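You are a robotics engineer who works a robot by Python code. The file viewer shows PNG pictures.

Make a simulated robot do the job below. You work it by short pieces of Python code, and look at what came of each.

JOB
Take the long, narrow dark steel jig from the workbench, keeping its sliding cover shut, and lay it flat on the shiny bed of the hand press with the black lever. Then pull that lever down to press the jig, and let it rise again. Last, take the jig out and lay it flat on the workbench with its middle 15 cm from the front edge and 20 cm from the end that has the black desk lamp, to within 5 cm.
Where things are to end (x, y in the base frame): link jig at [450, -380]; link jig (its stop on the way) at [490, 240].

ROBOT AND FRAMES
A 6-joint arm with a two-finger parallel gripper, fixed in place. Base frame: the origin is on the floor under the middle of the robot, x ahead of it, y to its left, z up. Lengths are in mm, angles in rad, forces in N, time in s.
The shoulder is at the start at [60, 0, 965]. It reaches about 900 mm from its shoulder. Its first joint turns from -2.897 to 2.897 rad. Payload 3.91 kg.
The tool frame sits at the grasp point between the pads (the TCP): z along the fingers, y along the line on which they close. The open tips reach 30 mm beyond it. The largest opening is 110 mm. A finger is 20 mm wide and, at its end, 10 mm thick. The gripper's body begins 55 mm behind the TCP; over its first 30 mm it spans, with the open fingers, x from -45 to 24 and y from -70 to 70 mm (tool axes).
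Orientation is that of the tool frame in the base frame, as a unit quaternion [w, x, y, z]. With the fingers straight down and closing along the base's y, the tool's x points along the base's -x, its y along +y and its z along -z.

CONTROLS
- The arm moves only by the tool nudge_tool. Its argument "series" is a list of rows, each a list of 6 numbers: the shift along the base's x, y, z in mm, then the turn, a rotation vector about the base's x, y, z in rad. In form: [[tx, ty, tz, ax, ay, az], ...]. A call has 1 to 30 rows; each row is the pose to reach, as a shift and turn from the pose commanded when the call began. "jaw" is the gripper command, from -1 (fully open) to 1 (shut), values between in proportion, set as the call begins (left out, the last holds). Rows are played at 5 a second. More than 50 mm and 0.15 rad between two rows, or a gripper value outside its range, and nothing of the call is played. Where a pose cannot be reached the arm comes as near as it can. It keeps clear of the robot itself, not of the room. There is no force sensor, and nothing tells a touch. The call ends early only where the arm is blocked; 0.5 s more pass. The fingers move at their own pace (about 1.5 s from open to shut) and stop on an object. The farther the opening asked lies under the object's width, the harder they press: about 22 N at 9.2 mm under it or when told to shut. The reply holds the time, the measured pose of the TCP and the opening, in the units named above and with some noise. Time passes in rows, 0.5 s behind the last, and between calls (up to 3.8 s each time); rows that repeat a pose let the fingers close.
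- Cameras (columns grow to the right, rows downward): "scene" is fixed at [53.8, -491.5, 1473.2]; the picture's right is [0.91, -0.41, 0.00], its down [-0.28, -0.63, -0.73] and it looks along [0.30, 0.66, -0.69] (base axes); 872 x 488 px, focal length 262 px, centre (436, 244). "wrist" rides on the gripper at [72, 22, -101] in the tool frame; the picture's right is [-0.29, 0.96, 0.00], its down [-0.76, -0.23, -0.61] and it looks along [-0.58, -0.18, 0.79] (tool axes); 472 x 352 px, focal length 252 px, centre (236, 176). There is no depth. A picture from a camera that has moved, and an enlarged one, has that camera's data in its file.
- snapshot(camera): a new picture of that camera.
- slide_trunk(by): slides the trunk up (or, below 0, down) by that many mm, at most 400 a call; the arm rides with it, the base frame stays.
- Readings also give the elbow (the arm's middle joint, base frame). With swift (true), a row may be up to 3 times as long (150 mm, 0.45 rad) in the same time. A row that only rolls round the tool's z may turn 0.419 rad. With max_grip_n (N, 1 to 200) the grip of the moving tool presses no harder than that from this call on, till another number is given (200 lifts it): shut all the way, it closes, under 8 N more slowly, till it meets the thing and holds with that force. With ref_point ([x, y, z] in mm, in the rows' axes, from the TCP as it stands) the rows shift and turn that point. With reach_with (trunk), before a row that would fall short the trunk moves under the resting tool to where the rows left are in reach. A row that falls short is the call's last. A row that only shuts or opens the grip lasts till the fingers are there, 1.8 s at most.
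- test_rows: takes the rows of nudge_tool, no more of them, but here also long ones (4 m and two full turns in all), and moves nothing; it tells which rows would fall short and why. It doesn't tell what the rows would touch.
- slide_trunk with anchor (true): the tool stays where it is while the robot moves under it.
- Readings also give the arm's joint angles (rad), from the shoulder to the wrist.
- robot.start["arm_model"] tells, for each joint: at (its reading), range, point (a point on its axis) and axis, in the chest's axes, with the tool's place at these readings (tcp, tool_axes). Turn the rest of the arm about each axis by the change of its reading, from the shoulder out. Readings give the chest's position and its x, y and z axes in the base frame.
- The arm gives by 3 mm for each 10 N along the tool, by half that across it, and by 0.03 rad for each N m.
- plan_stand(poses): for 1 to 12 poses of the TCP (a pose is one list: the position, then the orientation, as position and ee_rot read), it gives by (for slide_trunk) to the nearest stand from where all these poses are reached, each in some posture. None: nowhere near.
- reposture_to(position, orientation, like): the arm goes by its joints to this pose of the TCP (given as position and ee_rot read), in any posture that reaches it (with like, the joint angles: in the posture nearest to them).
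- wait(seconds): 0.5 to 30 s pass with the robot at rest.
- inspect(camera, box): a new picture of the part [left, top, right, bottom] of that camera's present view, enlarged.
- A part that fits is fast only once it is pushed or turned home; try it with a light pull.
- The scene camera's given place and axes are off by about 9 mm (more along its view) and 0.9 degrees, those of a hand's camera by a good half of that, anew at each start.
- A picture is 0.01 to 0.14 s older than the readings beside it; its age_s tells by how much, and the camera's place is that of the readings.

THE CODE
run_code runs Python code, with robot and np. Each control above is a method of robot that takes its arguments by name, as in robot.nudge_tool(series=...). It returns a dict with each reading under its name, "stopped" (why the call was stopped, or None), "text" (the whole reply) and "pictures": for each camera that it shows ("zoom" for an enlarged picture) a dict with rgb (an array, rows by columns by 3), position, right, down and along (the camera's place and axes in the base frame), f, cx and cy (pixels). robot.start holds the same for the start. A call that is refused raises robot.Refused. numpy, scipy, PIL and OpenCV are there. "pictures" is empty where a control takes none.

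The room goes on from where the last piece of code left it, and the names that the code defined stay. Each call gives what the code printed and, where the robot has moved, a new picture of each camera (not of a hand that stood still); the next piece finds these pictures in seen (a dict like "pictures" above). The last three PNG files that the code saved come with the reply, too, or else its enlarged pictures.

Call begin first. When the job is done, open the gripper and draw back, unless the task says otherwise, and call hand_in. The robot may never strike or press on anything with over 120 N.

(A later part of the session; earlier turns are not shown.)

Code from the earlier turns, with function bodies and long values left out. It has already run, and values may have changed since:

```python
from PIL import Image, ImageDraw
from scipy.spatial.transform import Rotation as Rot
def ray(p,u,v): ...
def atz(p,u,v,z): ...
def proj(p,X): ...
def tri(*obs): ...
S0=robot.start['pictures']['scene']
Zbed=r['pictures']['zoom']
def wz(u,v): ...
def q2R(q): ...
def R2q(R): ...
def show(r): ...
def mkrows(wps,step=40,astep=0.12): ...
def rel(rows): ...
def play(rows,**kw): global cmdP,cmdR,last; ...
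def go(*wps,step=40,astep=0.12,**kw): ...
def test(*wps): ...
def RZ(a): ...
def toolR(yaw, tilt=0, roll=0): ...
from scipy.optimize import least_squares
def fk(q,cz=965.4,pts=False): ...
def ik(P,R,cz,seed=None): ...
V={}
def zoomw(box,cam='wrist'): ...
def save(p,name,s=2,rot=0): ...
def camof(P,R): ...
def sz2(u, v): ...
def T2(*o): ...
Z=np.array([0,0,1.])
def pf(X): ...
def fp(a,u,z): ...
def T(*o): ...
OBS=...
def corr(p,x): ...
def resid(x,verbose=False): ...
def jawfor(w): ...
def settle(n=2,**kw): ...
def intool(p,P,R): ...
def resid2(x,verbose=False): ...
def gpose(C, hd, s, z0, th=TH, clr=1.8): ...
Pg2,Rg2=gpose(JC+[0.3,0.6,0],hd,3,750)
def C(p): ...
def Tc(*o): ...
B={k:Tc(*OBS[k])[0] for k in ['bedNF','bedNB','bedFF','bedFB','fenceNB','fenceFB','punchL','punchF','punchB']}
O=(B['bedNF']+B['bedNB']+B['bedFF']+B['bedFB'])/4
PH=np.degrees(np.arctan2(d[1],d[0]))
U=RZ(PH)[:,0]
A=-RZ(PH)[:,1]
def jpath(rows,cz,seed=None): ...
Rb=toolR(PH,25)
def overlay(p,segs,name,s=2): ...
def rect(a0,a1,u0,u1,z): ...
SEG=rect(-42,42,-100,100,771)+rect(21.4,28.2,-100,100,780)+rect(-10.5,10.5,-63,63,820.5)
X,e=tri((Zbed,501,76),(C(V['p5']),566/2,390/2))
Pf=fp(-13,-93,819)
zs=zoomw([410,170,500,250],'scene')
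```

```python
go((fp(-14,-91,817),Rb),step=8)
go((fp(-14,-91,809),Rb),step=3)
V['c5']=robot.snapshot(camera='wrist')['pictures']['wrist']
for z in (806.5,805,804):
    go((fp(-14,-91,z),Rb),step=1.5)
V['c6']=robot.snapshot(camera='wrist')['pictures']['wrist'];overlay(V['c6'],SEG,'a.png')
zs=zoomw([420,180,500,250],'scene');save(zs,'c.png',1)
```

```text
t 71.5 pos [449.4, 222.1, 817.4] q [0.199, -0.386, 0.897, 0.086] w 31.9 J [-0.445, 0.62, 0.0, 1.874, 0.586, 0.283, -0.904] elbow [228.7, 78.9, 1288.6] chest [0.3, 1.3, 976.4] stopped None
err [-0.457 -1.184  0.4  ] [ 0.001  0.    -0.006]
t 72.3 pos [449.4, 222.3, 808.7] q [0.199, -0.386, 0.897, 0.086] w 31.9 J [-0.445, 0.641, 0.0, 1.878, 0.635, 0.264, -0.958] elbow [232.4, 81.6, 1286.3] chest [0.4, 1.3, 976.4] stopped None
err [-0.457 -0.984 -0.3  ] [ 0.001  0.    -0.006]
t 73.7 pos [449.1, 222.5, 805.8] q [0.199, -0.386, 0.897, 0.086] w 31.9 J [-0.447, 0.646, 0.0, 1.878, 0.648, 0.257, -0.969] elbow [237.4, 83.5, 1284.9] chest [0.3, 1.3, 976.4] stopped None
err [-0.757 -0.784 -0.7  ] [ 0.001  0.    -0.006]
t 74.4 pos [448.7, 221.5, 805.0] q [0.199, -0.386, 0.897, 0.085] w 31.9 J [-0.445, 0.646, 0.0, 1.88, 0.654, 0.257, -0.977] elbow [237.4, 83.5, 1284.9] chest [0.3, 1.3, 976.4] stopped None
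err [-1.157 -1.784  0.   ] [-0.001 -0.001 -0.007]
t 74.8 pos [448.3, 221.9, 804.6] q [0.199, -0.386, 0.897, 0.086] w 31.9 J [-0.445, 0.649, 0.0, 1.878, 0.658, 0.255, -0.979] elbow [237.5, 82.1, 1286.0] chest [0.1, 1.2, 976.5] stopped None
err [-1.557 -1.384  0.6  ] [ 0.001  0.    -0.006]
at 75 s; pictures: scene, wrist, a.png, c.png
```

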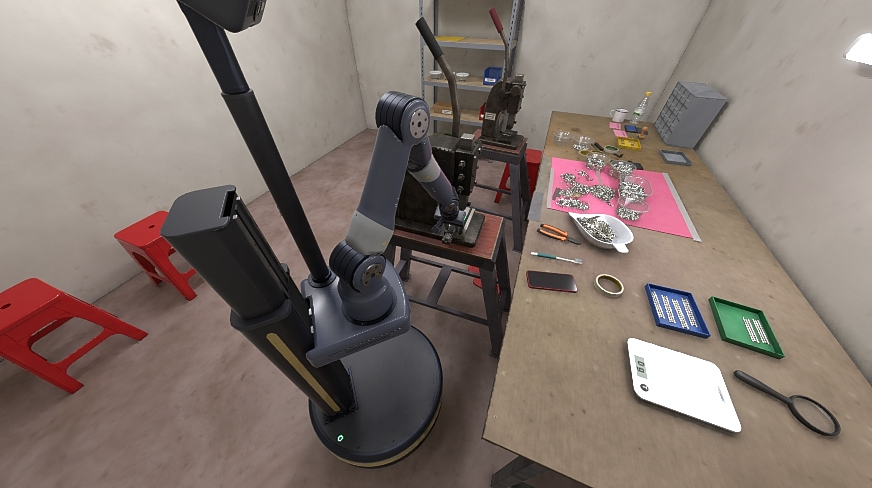

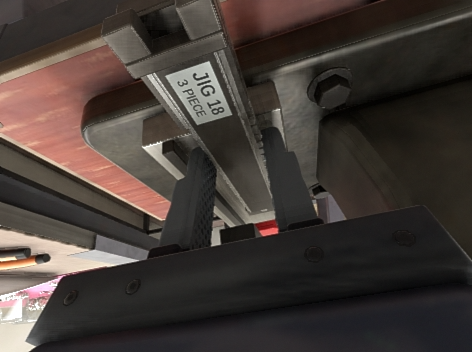

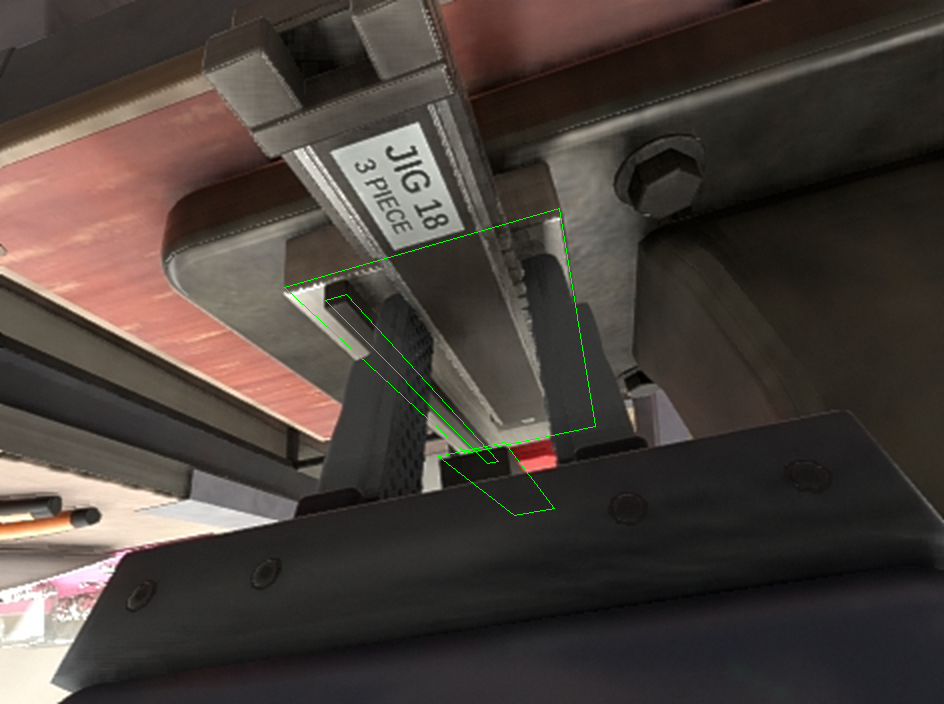

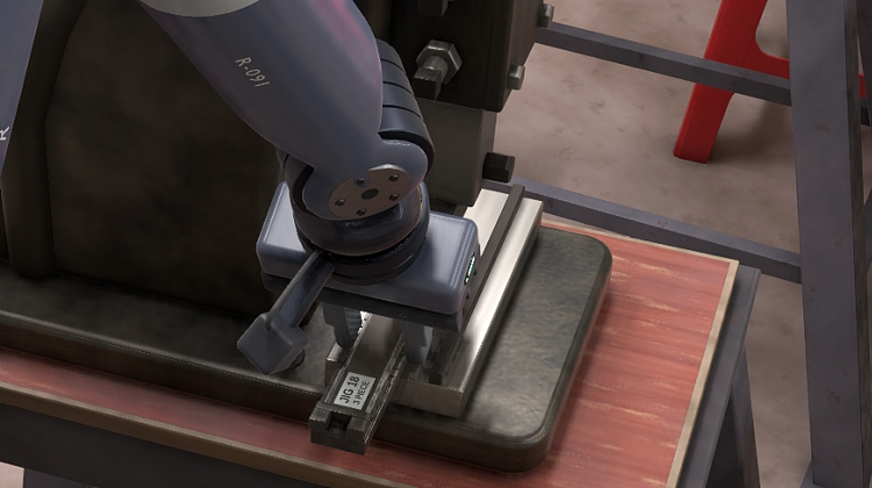

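```python
go((fp(-14,-91,804.8),Rb),step=1.5)
settle(4,jaw=jawfor(38))
V['c7']=robot.snapshot(camera='wrist')['pictures']['wrist'];save(V['c7'],'b.png')
go((fp(-14,-100,826),Rb),step=5)
go((fp(-13,-160,835),Rb),step=12,jaw=jawfor(54))
V['c8']=robot.snapshot(camera='wrist')['pictures']['wrist']
V['c8z']=zoomw([150,80,330,235]);overlay(V['c8z'],SEG,'a.png')
zs=zoomw([420,180,500,250],'scene');save(zs,'c.png',1)
```

```text
t 75.2 pos [448.4, 221.8, 804.6] q [0.199, -0.386, 0.897, 0.086] w 31.9 J [-0.445, 0.648, 0.0, 1.88, 0.656, 0.257, -0.979] elbow [237.5, 82.1, 1286.0] chest [0.2, 1.3, 976.4] stopped None
err [-1.457 -1.484 -0.2  ] [ 0.001  0.    -0.006]
t 76.6 pos [449.7, 222.9, 805.1] q [0.197, -0.387, 0.897, 0.086] w 38.1 J [-0.447, 0.651, 0.0, 1.876, 0.651, 0.257, -0.972] elbow [235.7, 85.0, 1283.8] chest [0.1, 1.2, 976.4] stopped None
err [-0.157 -0.384  0.3  ] [-0.001  0.003 -0.004]
t 78.2 pos [442.6, 215.3, 828.1] q [0.197, -0.387, 0.897, 0.086] w 38.1 J [-0.438, 0.579, 0.0, 1.899, 0.562, 0.298, -0.887] elbow [217.2, 73.1, 1297.0] chest [-0.0, 1.1, 976.4] stopped None
err [-1.112 -1.408  2.1  ] [-0.001  0.003 -0.004]
t 80.0 pos [404.0, 170.5, 835.7] q [0.197, -0.388, 0.896, 0.086] w 54.0 J [-0.361, 0.464, 0.0, 2.07, 0.73, 0.283, -1.127] elbow [186.1, 47.8, 1312.6] chest [-0.1, 1.0, 976.4] stopped None
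err [ 0.518 -1.683  0.7  ] [-0.001  0.003 -0.002]
at 80 s; pictures: scene, wrist, b.png, a.png, c.png
```

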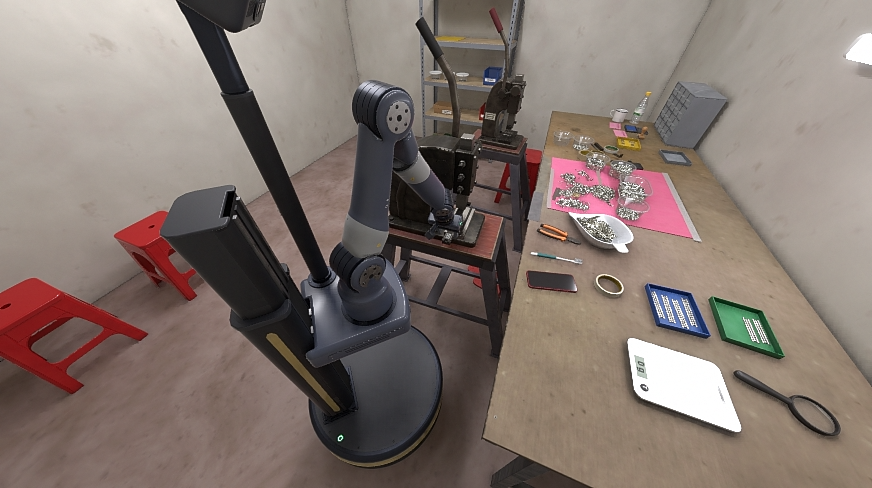

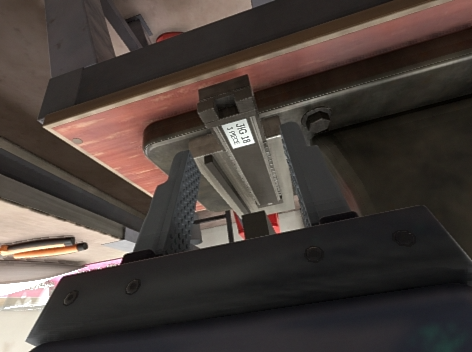

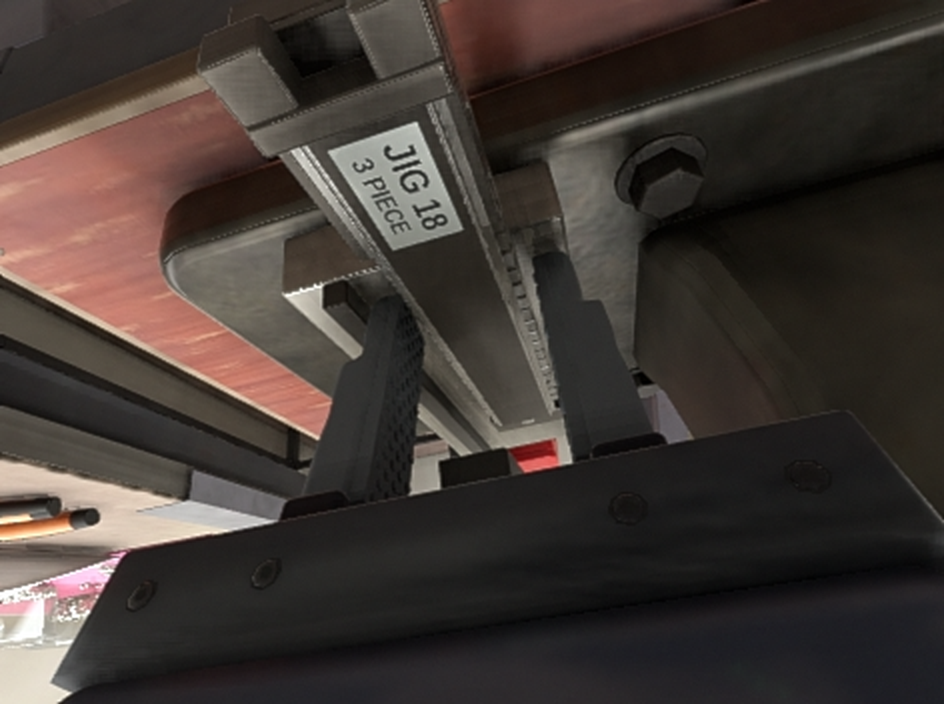

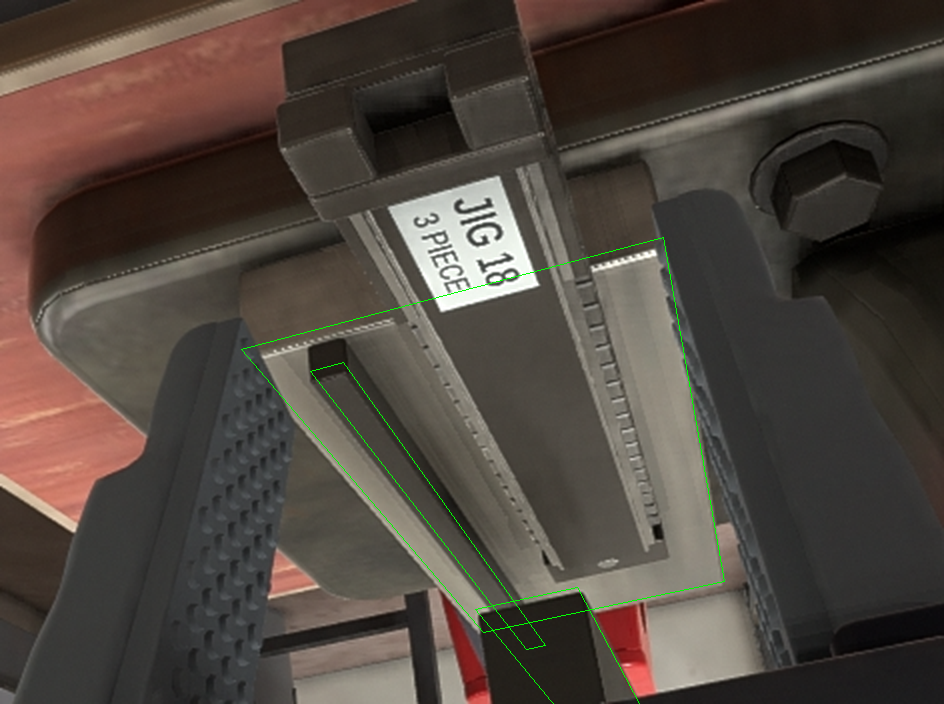

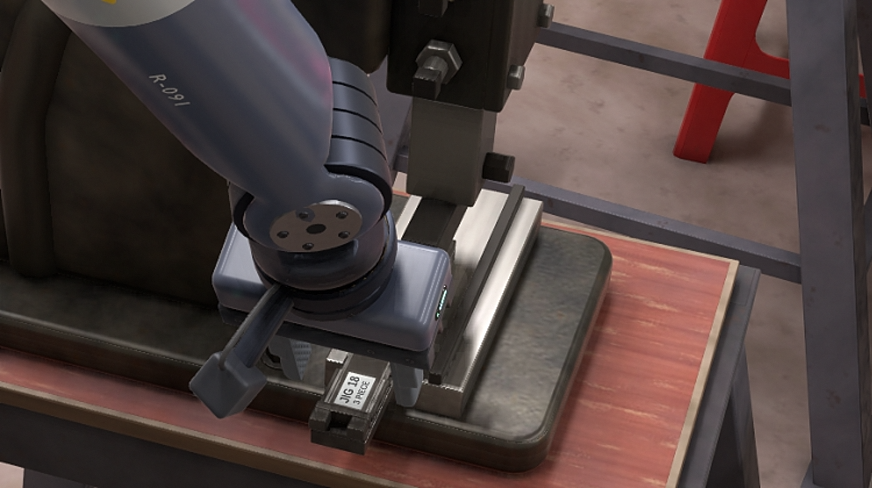

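```python
def jigpose(p,lab,ends,z0):
    c=C(p)
    L=np.mean([atz(c,u/2,v/2,z0+19.3) for u,v in lab],0);Ee=np.mean([atz(c,u/2,v/2,z0+16.3) for u,v in ends],0)
    e=(L-Ee)[:2];ln=np.linalg.norm(e);e/=ln
    return np.r_[L[:2]-e*62.3,0],np.degrees(np.arctan2(e[1],e[0])),ln
print(jigpose(V['g2'],[(205,149),(340,102),(410,281),(303,313)],[(469,627),(569,603)],750))
c,h,ln=jigpose(V['c8z'],[(388,206),(499,176),(539,286),(441,312)],[(556,583),(667,558)],771.5);print(pf(c),h,ln)
Pq,Rq=gpose(fp(-13.5,-75,0),PH+180,60,771.5,clr=3.5);print(pf(Pq))
go((Pq+Z*12,Rq),(Pq,Rq),step=6)
settle(1,jaw=1.0);settle(3)
V['c9']=zoomw([160,60,360,240]);save(V['c9'],'a.png')
```

```text
(array([ 356.313, -444.118,    0.   ]), np.float64(15.785258558007763), np.float64(157.21806277302892))
[-11.565 -75.696   0.   ] -133.15144912528334 158.8278383288274
[ -13.5   -147.679  806.415]
t 81.4 pos [412.2, 179.6, 806.9] q [0.196, -0.388, 0.896, 0.085] w 54.0 J [-0.377, 0.567, 0.0, 2.044, 0.944, 0.223, -1.333] elbow [218.8, 64.5, 1299.4] chest [0.1, 1.1, 976.4] stopped None
err [ 0.672 -1.927  0.485] [-0.004  0.004 -0.002]
t 82.3 pos [411.8, 179.7, 807.3] q [0.196, -0.388, 0.896, 0.085] w 31.9 J [-0.379, 0.567, 0.0, 2.044, 0.929, 0.223, -1.319] elbow [218.8, 64.5, 1299.4] chest [-0.1, 0.9, 976.4] stopped None
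err [ 0.272 -1.827  0.885] [-0.004  0.004 -0.002]
t 82.9 pos [411.8, 179.7, 807.3] q [0.196, -0.388, 0.896, 0.085] w 31.9 J [-0.379, 0.567, 0.0, 2.044, 0.929, 0.223, -1.318] elbow [218.8, 64.5, 1299.4] chest [-0.1, 1.0, 976.4] stopped None
err [ 0.272 -1.827  0.885] [-0.004  0.004 -0.002]
at 83 s; pictures: scene, wrist, a.png
```

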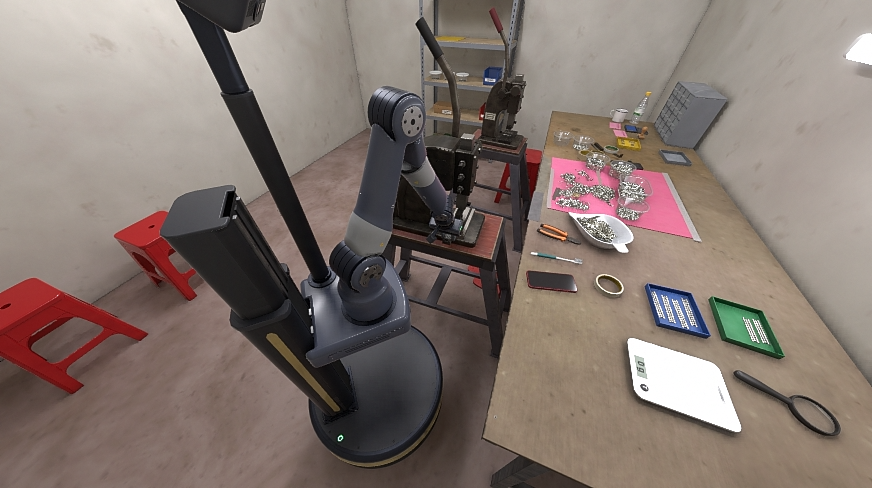

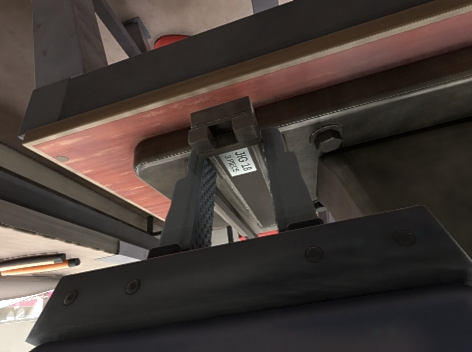

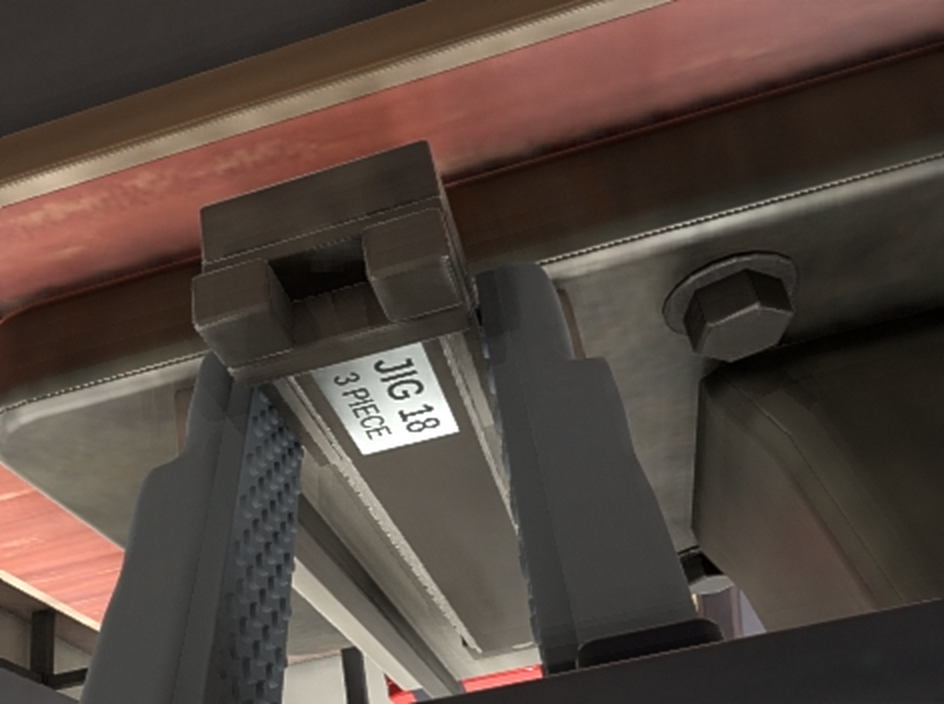

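```python
Pq2=Pq+U*28+A*12.5+Z*0.3
go((Pq+U*14+A*12.5+Z*0.3,Rq),(Pq2,Rq),step=4)
go((Pq2-Z*0.3,Rq))
settle(4,jaw=jawfor(46))
go((Pq2-U*12+Z*25,Rq),step=6)
go((fp(0,-160,850),Rq),step=12,jaw=jawfor(80))
V['d1']=zoomw([160,80,330,235]);overlay(V['d1'],SEG,'a.png')
```

```text
t 85.2 pos [438.3, 192.2, 808.4] q [0.196, -0.388, 0.896, 0.085] w 31.9 J [-0.384, 0.611, 0.0, 1.944, 0.761, 0.257, -1.141] elbow [231.0, 67.6, 1292.1] chest [0.1, 1.0, 976.4] stopped None
err [-1.477 -1.254  1.685] [-0.004  0.004 -0.002]
t 85.5 pos [438.4, 192.2, 808.4] q [0.196, -0.388, 0.896, 0.085] w 31.9 J [-0.384, 0.611, 0.0, 1.944, 0.763, 0.258, -1.145] elbow [231.0, 67.6, 1292.1] chest [0.1, 1.1, 976.4] stopped None
err [-1.377 -1.254  1.985] [-0.004  0.004 -0.002]
t 86.7 pos [438.7, 191.7, 808.4] q [0.196, -0.388, 0.896, 0.085] w 45.8 J [-0.382, 0.613, 0.0, 1.944, 0.759, 0.258, -1.143] elbow [231.0, 67.6, 1292.1] chest [0.1, 1.1, 976.4] stopped None
err [-1.077 -1.754  1.985] [-0.004  0.004 -0.002]
t 88.2 pos [431.5, 183.7, 833.0] q [0.196, -0.388, 0.896, 0.085] w 45.8 J [-0.367, 0.525, 0.0, 1.972, 0.641, 0.309, -1.031] elbow [207.0, 53.9, 1301.6] chest [-0.0, 1.1, 976.4] stopped None
err [-0.085 -0.985  1.285] [-0.004  0.004 -0.002]
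t 89.4 pos [412.5, 160.8, 851.6] q [0.198, -0.388, 0.896, 0.086] w 79.7 J [-0.321, 0.428, 0.0, 2.044, 0.637, 0.347, -1.065] elbow [175.9, 39.5, 1316.8] chest [-0.1, 1.0, 976.4] stopped None
err [-0.481 -2.508  1.6  ] [-0.001  0.001 -0.002]
at 89 s; pictures: scene, wrist, a.png
```

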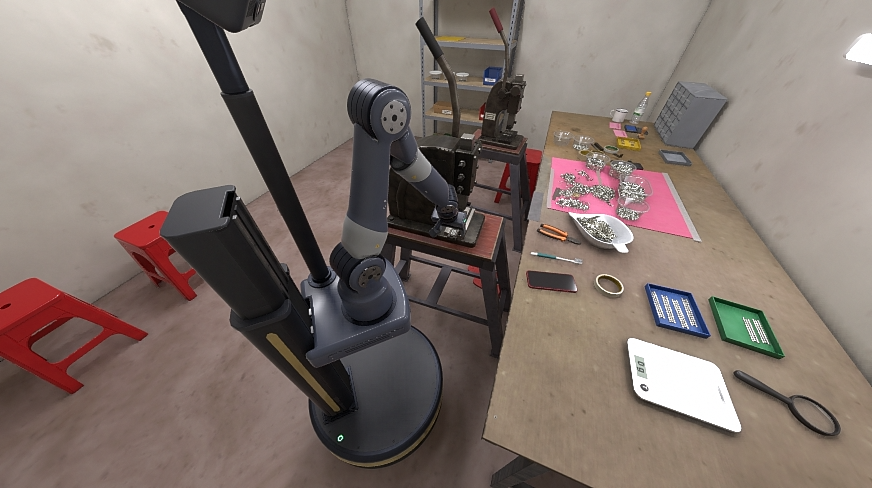

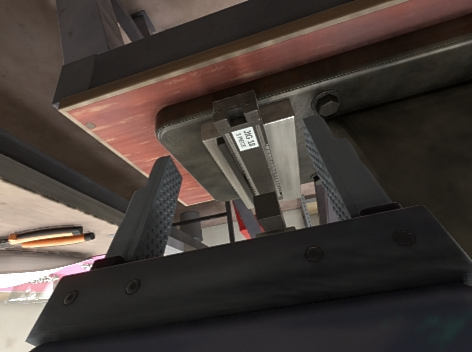

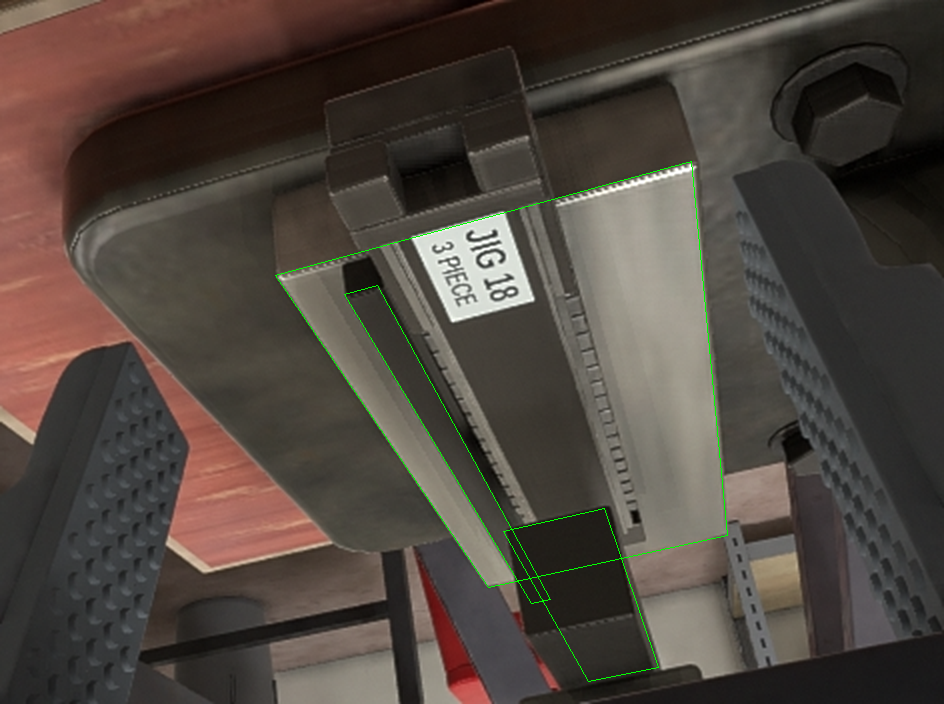

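```python
c=C(V['d1']);L=np.mean([atz(c,u/2,v/2,790.8) for u,v in [(412,237),(504,212),(535,301),(452,322)]],0)
print('jig middle',L+U*62.3,pf(L+U*62.3))
# calibrate scene camera against points known from the hand camera
Jz=lambda u,v:(540+(u-436)/(488/110),415+(v-244)/(488/110))
SP=[(B['bedNF'],Zbed,(464,355)),(B['bedNB'],Zbed,(327,326)),(B['bedFF'],Zbed,(543,167)),(B['punchF'],Zbed,(436,210)),(B['punchL'],Zbed,(434,242)),
    (Tc(*OBS['screw'])[0],S0,Jz(239,253)),(Tc(*OBS['hexb'])[0],S0,Jz(331,371)),(Tc(*OBS['prong'])[0],S0,Jz(569,137)),(Tc(*OBS['prong2'])[0],S0,Jz(519,92))]
def rs(x): return np.r_[np.ravel([(proj(corr(p,x),X)-uv)/p['f']/0.002 for X,p,uv in SP]),x[:3]/7,x[3:]/0.012]
s=least_squares(rs,np.zeros(6),x_scale=[1,1,1,.003,.003,.003]);XS=s.x;print(XS,s.fun)
CS=lambda p:corr(p,XS)
he=tri((CS(S0),419.8,19.7),(C(V['p3']),305,188));hs=tri((CS(S0),327+335/3.05,160/3.05),(C(V['p3']),279.5,158.5),(C(V['p2']),317,120))
boss=tri((C(V['p1z']),413/1.5,308/1.5),(CS(S0),*sz2(387,191)))
for n,(X,e) in dict(he=he,hs=hs,boss=boss).items(): print(n,pf(X),e)
PIV=fp(-75,0,1032)
def lever_pose(phi,P0,R0):
    M=Rot.from_rotvec(U*np.radians(phi)).as_matrix(); return PIV+M@(P0-PIV),M@R0
hm=fp(-175,85,1381);hdir=np.cos(np.radians(31))*Z-np.sin(np.radians(31))*A
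print('fwd check',pf(lever_pose(30,hm,np.eye(3))[0]))
R0=np.array([-hdir,np.cross(U,-hdir),U]).T
for cz in (975,1060,1146):
  for g in (0,20,35):
    Rl=R0@Rot.from_euler('y',g,degrees=True).as_matrix()
    q,e=ik(hm,Rl,cz,[-0.8,0.2,0,1.3,0,0.5,0])
    jp=jpath([lever_pose(ph,hm,Rl) for ph in range(0,121,10)],cz,q)
    print(cz,g,'zdir',Rl[:,2],'j5',jp[:,4].round(2),'j4',jp[[0,4,8,12],3],'j6',jp[[0,4,8,12],5],'e',jp[:,6].max().round(3))
```

```text
jig middle [489.202 244.124 790.8  ] [  0.523 -48.912 790.8  ]
[ 4.478 -0.522 -7.22  -0.002  0.003 -0.013] [-0.064  0.246  0.101 -0.655 -0.158  0.125  0.345  0.104  0.131 -0.002
 -0.172  0.594  0.447  0.547 -0.126 -0.34  -0.32  -0.813  0.64  -0.075
 -1.031 -0.136  0.21  -1.061]
he [-200.953   77.804 1423.896] [array([-0.1,  0.2]), array([-0.1,  0.3])]
hs [-152.2     92.697 1341.193] [array([-0.6,  1.3]), array([-1. ,  0.9]), array([0.5, 1. ])]
boss [ -70.094  -59.249 1033.673] [array([-0.3,  1.4]), array([-0.1,  0.6])]
fwd check [  12.897   85.    1384.243]
975 0 zdir [0.683 0.731 0.   ] j5 [0.24 0.28 0.36 0.46 0.54 0.62 0.68 0.74 0.79 0.83 0.87 0.91 0.96] j4 [-0.306  1.189  1.675  2.049] j6 [-0.243 -0.975 -0.863 -0.752] e 0.0
975 20 zdir [ 0.77   0.566 -0.293] j5 [0.81 0.83 0.87 0.93 0.99 1.05 1.09 1.13 1.15 1.18 1.2  1.22 1.25] j4 [-0.459  0.644  1.248  1.699] j6 [-0.136 -0.433 -0.409 -0.42 ] e 0.0
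975 35 zdir [ 0.775  0.397 -0.492] j5 [1.27 1.33 1.41 1.45 1.44 1.43 1.43 1.43 1.44 1.45 1.46 1.48 1.5 ] j4 [-0.494  0.49   1.12   1.566] j6 [-0.183 -0.23  -0.154 -0.099] e 0.084
1060 0 zdir [0.683 0.731 0.   ] j5 [ 0.08 -0.08 -0.24 -0.38 -0.5  -0.61 -0.69 -0.77 -0.83 -0.88 -0.93 -0.97
 -1.01] j4 [-1.905 -1.512 -1.272 -1.027] j6 [1.365 1.661 1.997 2.271] e 0.0
1060 20 zdir [ 0.77   0.566 -0.293] j5 [0.57 0.55 0.59 0.67 0.77 0.87 0.95 1.03 1.09 1.14 1.19 1.23 1.26] j4 [-0.633  0.806  1.359  1.73 ] j6 [ 0.088 -0.686 -0.663 -0.517] e 0.0
1060 35 zdir [ 0.775  0.397 -0.492] j5 [0.98 0.98 1.01 1.07 1.15 1.22 1.3  1.36 1.41 1.45 1.48 1.48 1.47] j4 [-0.575  0.541  1.142  1.574] j6 [ 0.003 -0.426 -0.36  -0.194] e 0.029
1146 0 zdir [0.683 0.731 0.   ] j5 [-0.28 -0.25 -0.33 -0.45 -0.56 -0.67 -0.76 -0.83 -0.9  -0.95 -0.99 -1.02
 -1.05] j4 [ 0.258 -1.113 -1.125 -0.991] j6 [-0.789  1.2    1.773  2.202] e 0.0
1146 20 zdir [ 0.77   0.566 -0.293] j5 [0.39 0.3  0.34 0.47 0.62 0.75 0.87 0.97 1.06 1.13 1.19 1.23 1.27] j4 [-0.987  1.051  1.464  1.74 ] j6 [ 0.485 -1.003 -0.882 -0.55 ] e 0.0
1146 35 zdir [ 0.775  0.397 -0.492] j5 [0.77 0.72 0.73 0.8  0.91 1.02 1.13 1.23 1.32 1.39 1.46 1.43 1.4 ] j4 [-0.708  0.636  1.188  1.584] j6 [ 0.209 -0.608 -0.586 -0.312] e 0.113
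at 89 s; pictures: none, as the robot has not moved
```

```python
go((fp(0,-230,900),Rb),(fp(20,-240,1020),toolR(PH,25)),step=25,jaw=jawfor(80))
hdv=(he[0]-hs[0]);hm=(he[0]+hs[0])/2;print(pf(hm))
ang=np.degrees(np.arctan2(-(hdv@A),hdv[2]));print(ang)
hdir=np.cos(np.radians(ang))*Z-np.sin(np.radians(ang))*A
R0=np.array([-hdir,np.cross(U,-hdir),U]).T
Rl=R0@Rot.from_euler('y',20,degrees=True).as_matrix()
wps=((fp(20,-220,1200),toolR(PH,40)),(fp(-40,-150,1360),toolR(PH,60)),(hm-Rl[:,2]*130,Rl))
print(jpath(mkrows(wps,50,0.2),1060))
```

```text
t 92.3 pos [374.1, 89.7, 1021.2] q [0.198, -0.388, 0.896, 0.086] w 79.7 J [-0.103, -0.07, 0.0, 1.95, 0.347, 0.955, -0.873] elbow [8.4, -3.8, 1338.0] chest [-0.4, 0.8, 976.4] stopped None
err [ 1.12  -1.497  1.2  ] [-0.001  0.001 -0.002]
[-176.576   85.25  1382.544]
30.51940722899013
[[-0.093 -0.014  2.056  0.476  0.77  -1.016  0.   ]
 [-0.076 -0.089  1.99   0.497  0.867 -0.997  0.   ]
 [-0.059 -0.144  1.914  0.523  0.953 -0.977  0.   ]
 [-0.043 -0.182  1.83   0.553  1.028 -0.954  0.   ]
 [-0.103 -0.212  1.768  0.575  1.022 -0.879  0.   ]
 [-0.169 -0.23   1.7    0.584  0.998 -0.799  0.   ]
 [-0.241 -0.235  1.627  0.578  0.961 -0.716  0.   ]
 [-0.317 -0.229  1.549  0.554  0.914 -0.629  0.   ]
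 [-0.52  -0.222  1.527  0.312  0.791 -0.463  0.   ]
 [-0.709 -0.19   1.491  0.025  0.715 -0.263  0.   ]
 [-0.872 -0.138  1.443 -0.264  0.69  -0.071  0.   ]
 [-1.006 -0.071  1.381 -0.517  0.701  0.077  0.   ]
 [-1.114  0.006  1.307 -0.719  0.73   0.169  0.   ]]
at 92 s; pictures: scene, wrist
```

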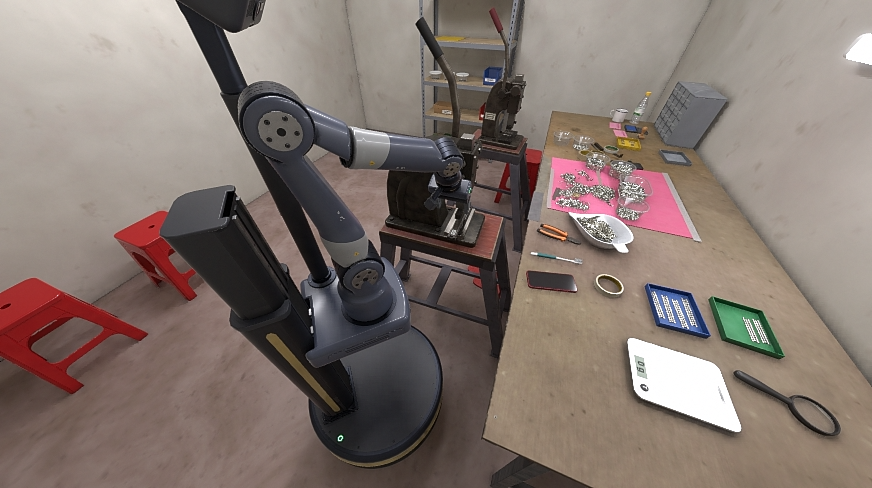

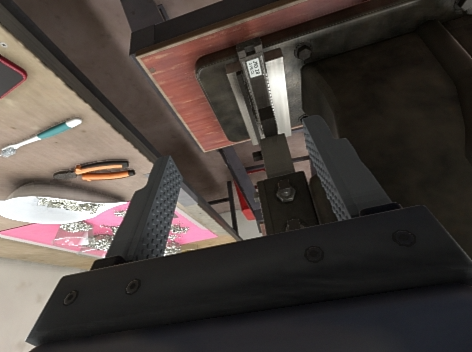

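```python
Z0=zoomw([425,185,495,255],'scene');save(Z0,'c.png',1)
go((fp(90,-210,1080),toolR(PH,25)),step=25)
r=robot.slide_trunk(by=85,anchor=True);last=r;show(r)
wps=((fp(90,-180,1230),toolR(PH,40)),(fp(10,-90,1390),toolR(PH,60)),(hm-Rl[:,2]*130,Rl))
print(jpath(mkrows(wps,50,0.2),1060))
r=test(*wps)
if 'every row' in r['text']:
    go(*wps,step=30,astep=0.1)
    V['l1']=robot.snapshot(camera='wrist')['pictures']['wrist'];save(V['l1'],'a.png')
```

```text
t 93.6 pos [442.8, 65.8, 1078.8] q [0.198, -0.388, 0.896, 0.086] w 79.7 J [-0.003, 0.073, 0.0, 1.632, 0.344, 1.152, -0.911] elbow [55.8, -1.7, 1339.3] chest [-0.3, 0.8, 976.4] stopped None
err [-1.81  0.47 -1.2 ] [-0.001  0.001 -0.002]
t 95.5 pos [444.0, 64.4, 1079.2] q [0.197, -0.388, 0.896, 0.087] w 79.7 J [-0.002, 0.159, 0.0, 1.813, 0.403, 0.902, -1.025] elbow [86.1, -1.1, 1419.5] chest [-0.4, 1.0, 1060.7] stopped None
[[ 0.002  0.112  1.76   0.443  0.961 -1.021  0.   ]
 [ 0.011  0.075  1.701  0.485  1.017 -1.016  0.   ]
 [ 0.019  0.047  1.636  0.526  1.067 -1.005  0.   ]
 [ 0.027  0.029  1.566  0.566  1.111 -0.988  0.   ]
 [-0.026  0.006  1.521  0.589  1.099 -0.926  0.   ]
 [-0.082 -0.009  1.47   0.603  1.078 -0.861  0.   ]
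 [-0.141 -0.016  1.414  0.606  1.05  -0.793  0.   ]
 [-0.203 -0.015  1.352  0.599  1.015 -0.723  0.   ]
 [-0.267 -0.006  1.284  0.581  0.975 -0.652  0.   ]
 [-0.435 -0.051  1.325  0.398  0.849 -0.553  0.   ]
 [-0.615 -0.072  1.347  0.149  0.75  -0.395  0.   ]
 [-0.795 -0.068  1.351 -0.15   0.696 -0.192  0.   ]
 [-0.964 -0.041  1.337 -0.455  0.693  0.011  0.   ]
 [-1.114  0.006  1.307 -0.719  0.73   0.169  0.   ]]
every row is in reach
t 100.8 pos [351.3, 388.1, 1422.2] q [0.592, -0.452, 0.666, 0.024] w 79.7 J [-1.112, 0.0, 0.0, 1.309, -0.71, 0.733, 0.164] elbow [45.9, -25.5, 1425.2] chest [-0.8, 1.4, 1060.6] stopped None
err [-0.189 -1.112  1.353] [ 0.002  0.005 -0.001]
at 101 s; pictures: scene, wrist, c.png, a.png
```

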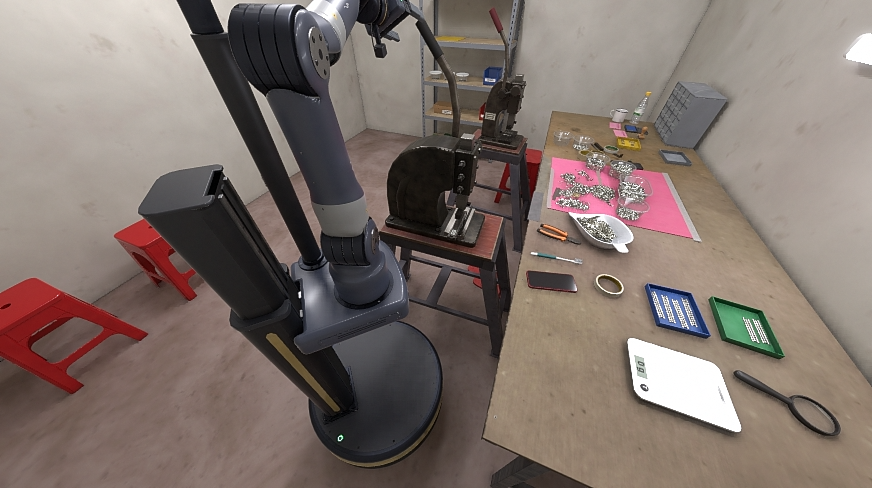

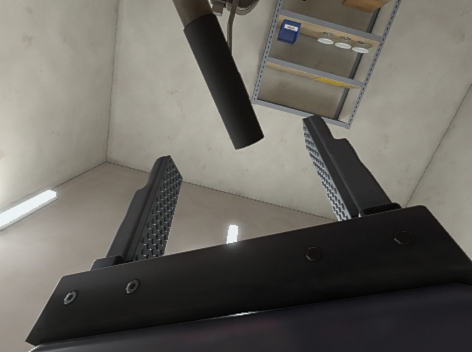

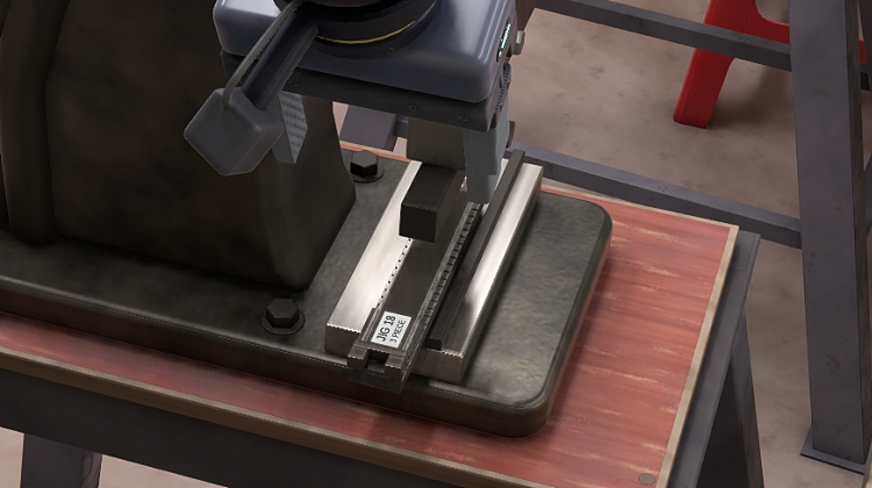

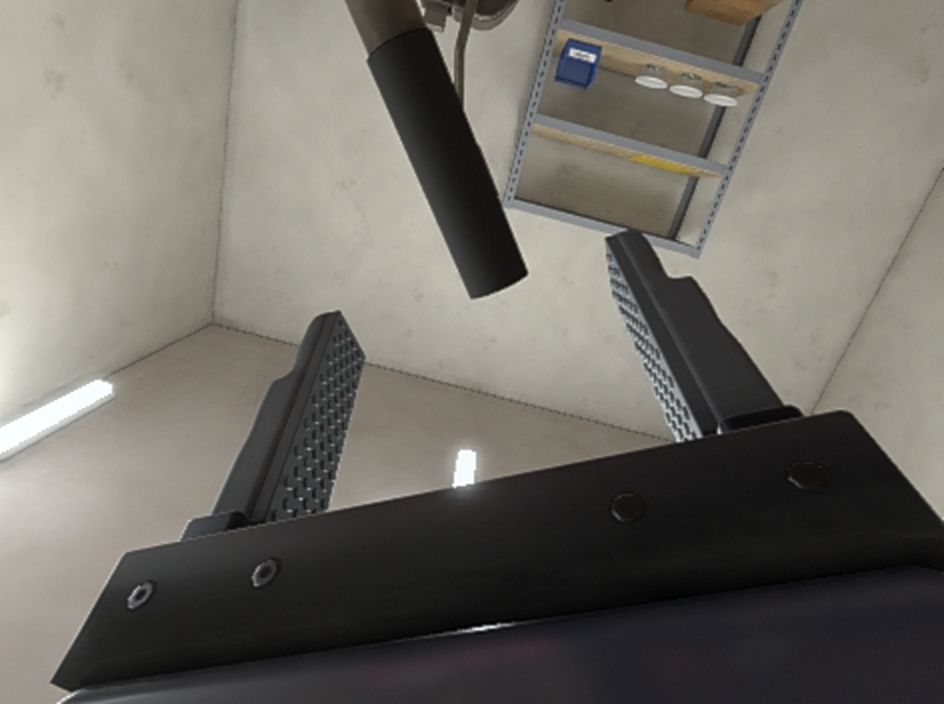

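```python
he=tri((CS(S0),419.8,19.7),(C(V['p3z']),516/1.5,478/1.5),(C(V['l1']),500/2,286/2))
hs=tri((C(V['p3z']),396/1.5,345/1.5),(C(V['p2']),317,120),(C(V['l1']),399/2,46/2))
for n,(X,e) in dict(he=he,hs=hs).items(): print(n,pf(X),e)
hdv=(he[0]-hs[0]);hm=(he[0]+hs[0])/2;print(pf(hm))
ang=np.degrees(np.arctan2(-(hdv@A),hdv[2]));print(ang)
hdir=np.cos(np.radians(ang))*Z-np.sin(np.radians(ang))*A
R0=np.array([-hdir,np.cross(U,-hdir),U]).T
Rl=R0@Rot.from_euler('y',15,degrees=True).as_matrix()
PL=hm-Rl[:,2]*3
go((hm-Rl[:,2]*60,Rl),(PL,Rl),step=15)
V['l2']=robot.snapshot(camera='wrist')['pictures']['wrist'];save(V['l2'],'a.png')
zs=zoomw([380,0,480,90],'scene');save(zs,'c.png',1)
```

```text
he [-199.541   73.146 1424.251] [array([-0.2,  0.2]), array([-0.6, -0. ]), array([-0.6,  0.4])]
hs [-132.295   76.053 1334.79 ] [array([-0.8,  0.2]), array([0.1, 1.2]), array([ 1.4, -2.8])]
[-165.918   74.6   1379.521]
36.93146180949047
t 103.2 pos [448.3, 445.0, 1380.1] q [0.63, -0.478, 0.612, 0.0] w 79.7 J [-0.946, 0.241, 0.0, 1.232, -0.75, 0.415, 0.106] elbow [93.5, 47.2, 1422.7] chest [0.3, 0.7, 1060.3] stopped None
err [-1.283 -1.203 -0.041] [-0.001 -0.002  0.004]
at 103 s; pictures: scene, wrist, a.png, c.png
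```

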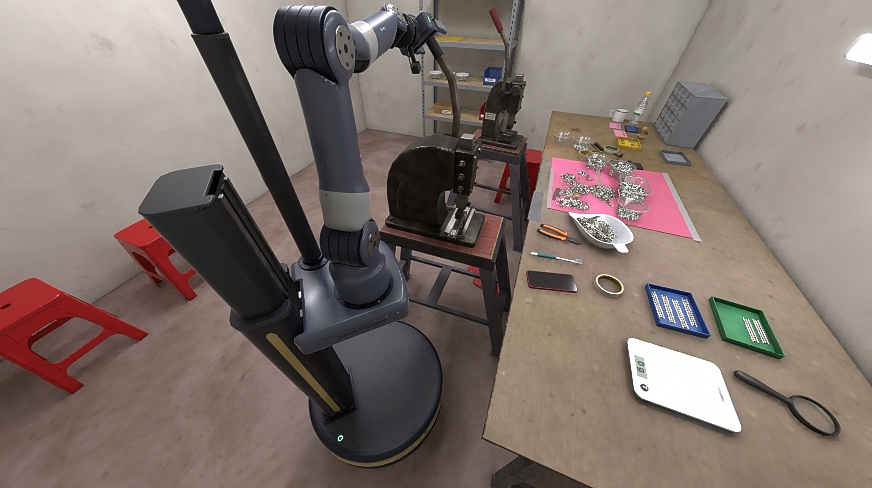

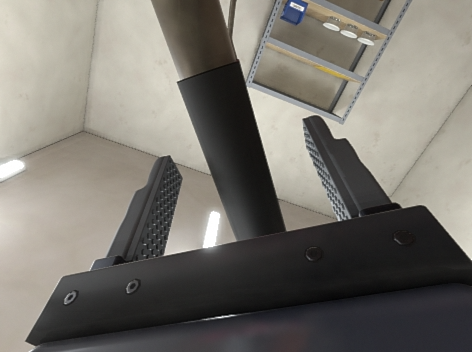

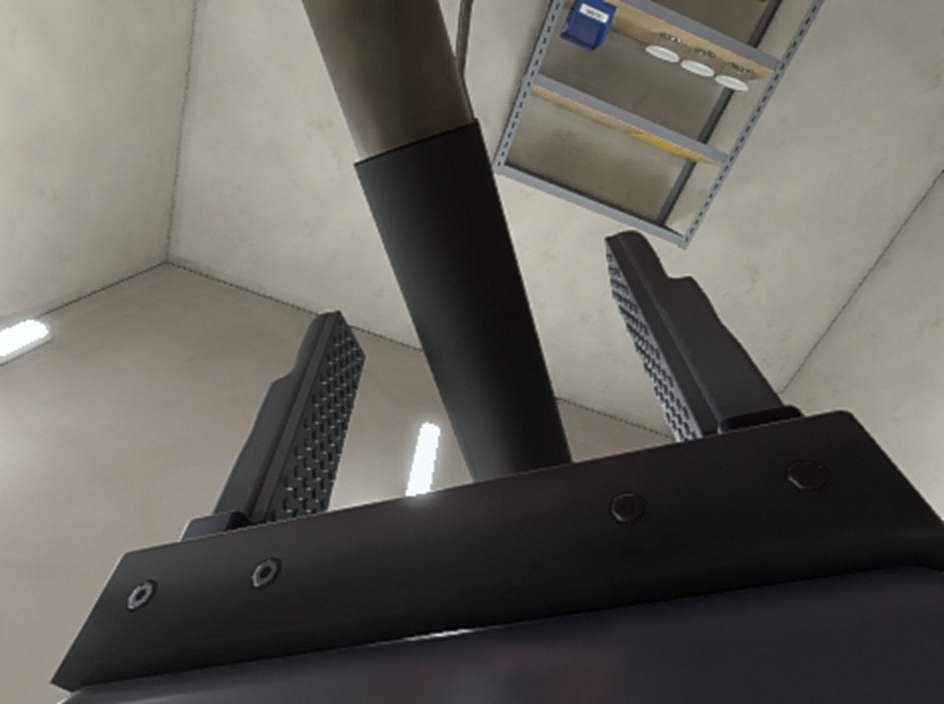

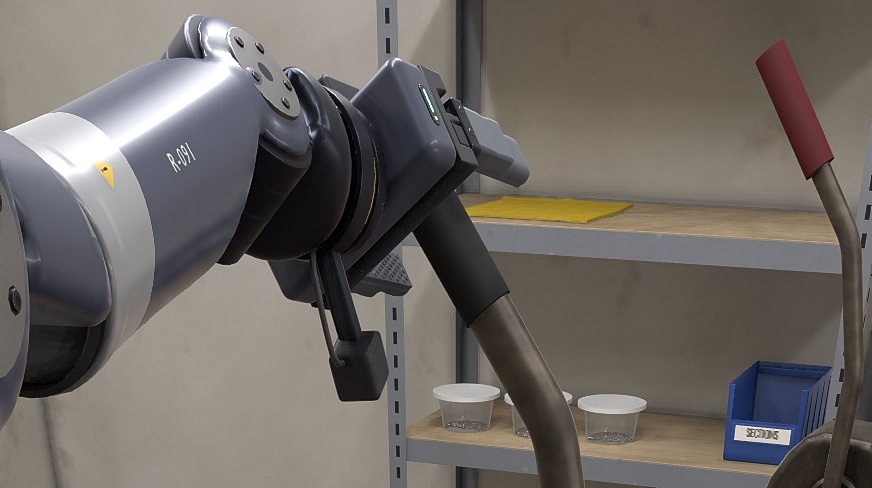

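```python
ED=[(C(V['l2']),2,[(355,165),(473,480),(478,122),(570,460)]),(C(V['l1']),2,[(367,60),(472,297),(430,28),(528,273)]),(C(V['p3z']),1.5,[(367,367),(487,490),(423,318),(535,458)])]
def rh(x):
    p=fp(x[0],x[1],1380);d=x[2]*A+x[3]*U+Z;d/=np.linalg.norm(d);out=[]
    for c,s_,uv in ED:
        for u,v in uv:
            o,w=ray(c,u/s_,v/s_);n=np.cross(w,d);n/=np.linalg.norm(n);out.append(abs((o-p)@n)-x[4])
    return out
s=least_squares(rh,[-166,75,-0.7,0,14]);print(s.x,s.fun,np.degrees(np.arctan(s.x[2])))
hm=fp(s.x[0],s.x[1],1380);ang=-np.degrees(np.arctan(s.x[2]));hr=s.x[4]
print('handle in tool',q2R(last['ee_rot']).T@(hm-np.array(last['position'])))
# pivot: boss on the near face, from several views
print(pf(tri((C(V['p1z']),413/1.5,308/1.5),(CS(S0),*sz2(387,191)))[0]))
zb=zoomw([425,145,475,185],'scene');save(zb,'a.png',1)
```

```text
[-165.917   73.933   -0.78     0.011   14.616] [-0.431 -0.223  0.458 -0.259  0.389 -0.193 -0.387 -0.311  1.26  -0.846
  1.204 -0.659] -37.96021950144818
handle in tool [-0.604 -0.416  3.963]
[ -70.094  -59.249 1033.673]
at 103 s; pictures: a.png
```

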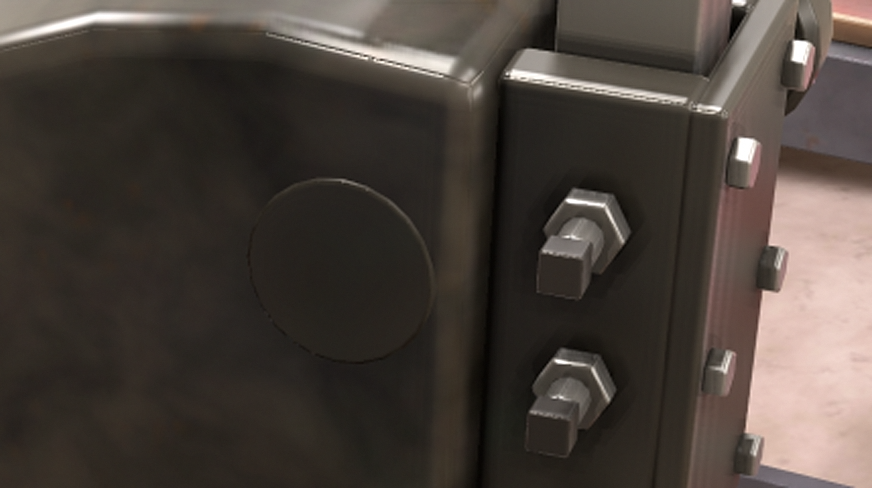

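```python
PIV=fp(-70,0,1033)
for uv in [(392,415),(395,350),(385,270)]:
    o,w=ray(CS(S0),327+uv[0]/3.05,uv[1]/3.05);t=(74-(o-O)@U)/(w@U);print(pf(o+t*w))
hdir=np.cos(np.radians(ang))*Z-np.sin(np.radians(ang))*A
R0=np.array([-hdir,np.cross(U,-hdir),U]).T
Rl=R0@Rot.from_euler('y',15,degrees=True).as_matrix()
PL=hm+np.array([1,1,0.])
go((PL,Rl),jaw=jawfor(33));settle(4)
def lev(ph): return lever_pose(ph,PL,Rl)
boxL=[425,45,475,95]
za=zoomw(boxL,'scene')
go(lev(0.5),lev(1.1),step=2);settle(1)
zb=zoomw(boxL,'scene')
d=np.abs(za['rgb'].astype(int)-zb['rgb'].astype(int)).astype('uint8')
Image.fromarray(np.hstack([za['rgb'][:,200:680],zb['rgb'][:,200:680],np.clip(d[:,200:680].astype(int)*3,0,255).astype('uint8')])).save('a.png')
print(za['f'])
```

```text
[ -65.855   74.    1096.054]
[ -67.08    74.    1171.053]
[ -84.001   74.    1251.902]
t 104.1 pos [452.1, 449.0, 1379.1] q [0.63, -0.481, 0.61, -0.007] w 33.0 J [-0.946, 0.253, 0.0, 1.22, -0.75, 0.419, 0.089] elbow [93.4, 49.8, 1419.6] chest [0.2, 1.0, 1060.2] stopped None
err [-0.348  0.485 -0.9  ] [-0.001  0.002  0.   ]
t 105.0 pos [452.3, 448.9, 1379.2] q [0.63, -0.48, 0.611, -0.006] w 33.5 J [-0.946, 0.251, 0.0, 1.222, -0.749, 0.419, 0.089] elbow [93.4, 49.8, 1419.6] chest [0.2, 1.2, 1060.3] stopped None
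err [-0.148  0.385 -0.8  ] [ 0.001  0.004 -0.   ]
t 106.4 pos [453.3, 446.9, 1380.3] q [0.628, -0.48, 0.613, 0.003] w 36.2 J [-0.932, 0.248, 0.0, 1.222, -0.7, 0.408, 0.058] elbow [93.6, 49.7, 1419.5] chest [-1.1, 3.4, 1060.1] stopped None
err [-4.029  2.945 -1.476] [-0.002  0.004  0.009]
t 106.7 pos [453.4, 446.8, 1380.3] q [0.628, -0.48, 0.613, 0.003] w 36.3 J [-0.932, 0.248, 0.0, 1.222, -0.7, 0.408, 0.058] elbow [97.1, 51.8, 1419.1] chest [-1.0, 3.4, 1060.1] stopped None
err [-3.929  2.845 -1.476] [-0.002  0.004  0.009]
2553.8
at 107 s; pictures: scene, wrist, a.png
```

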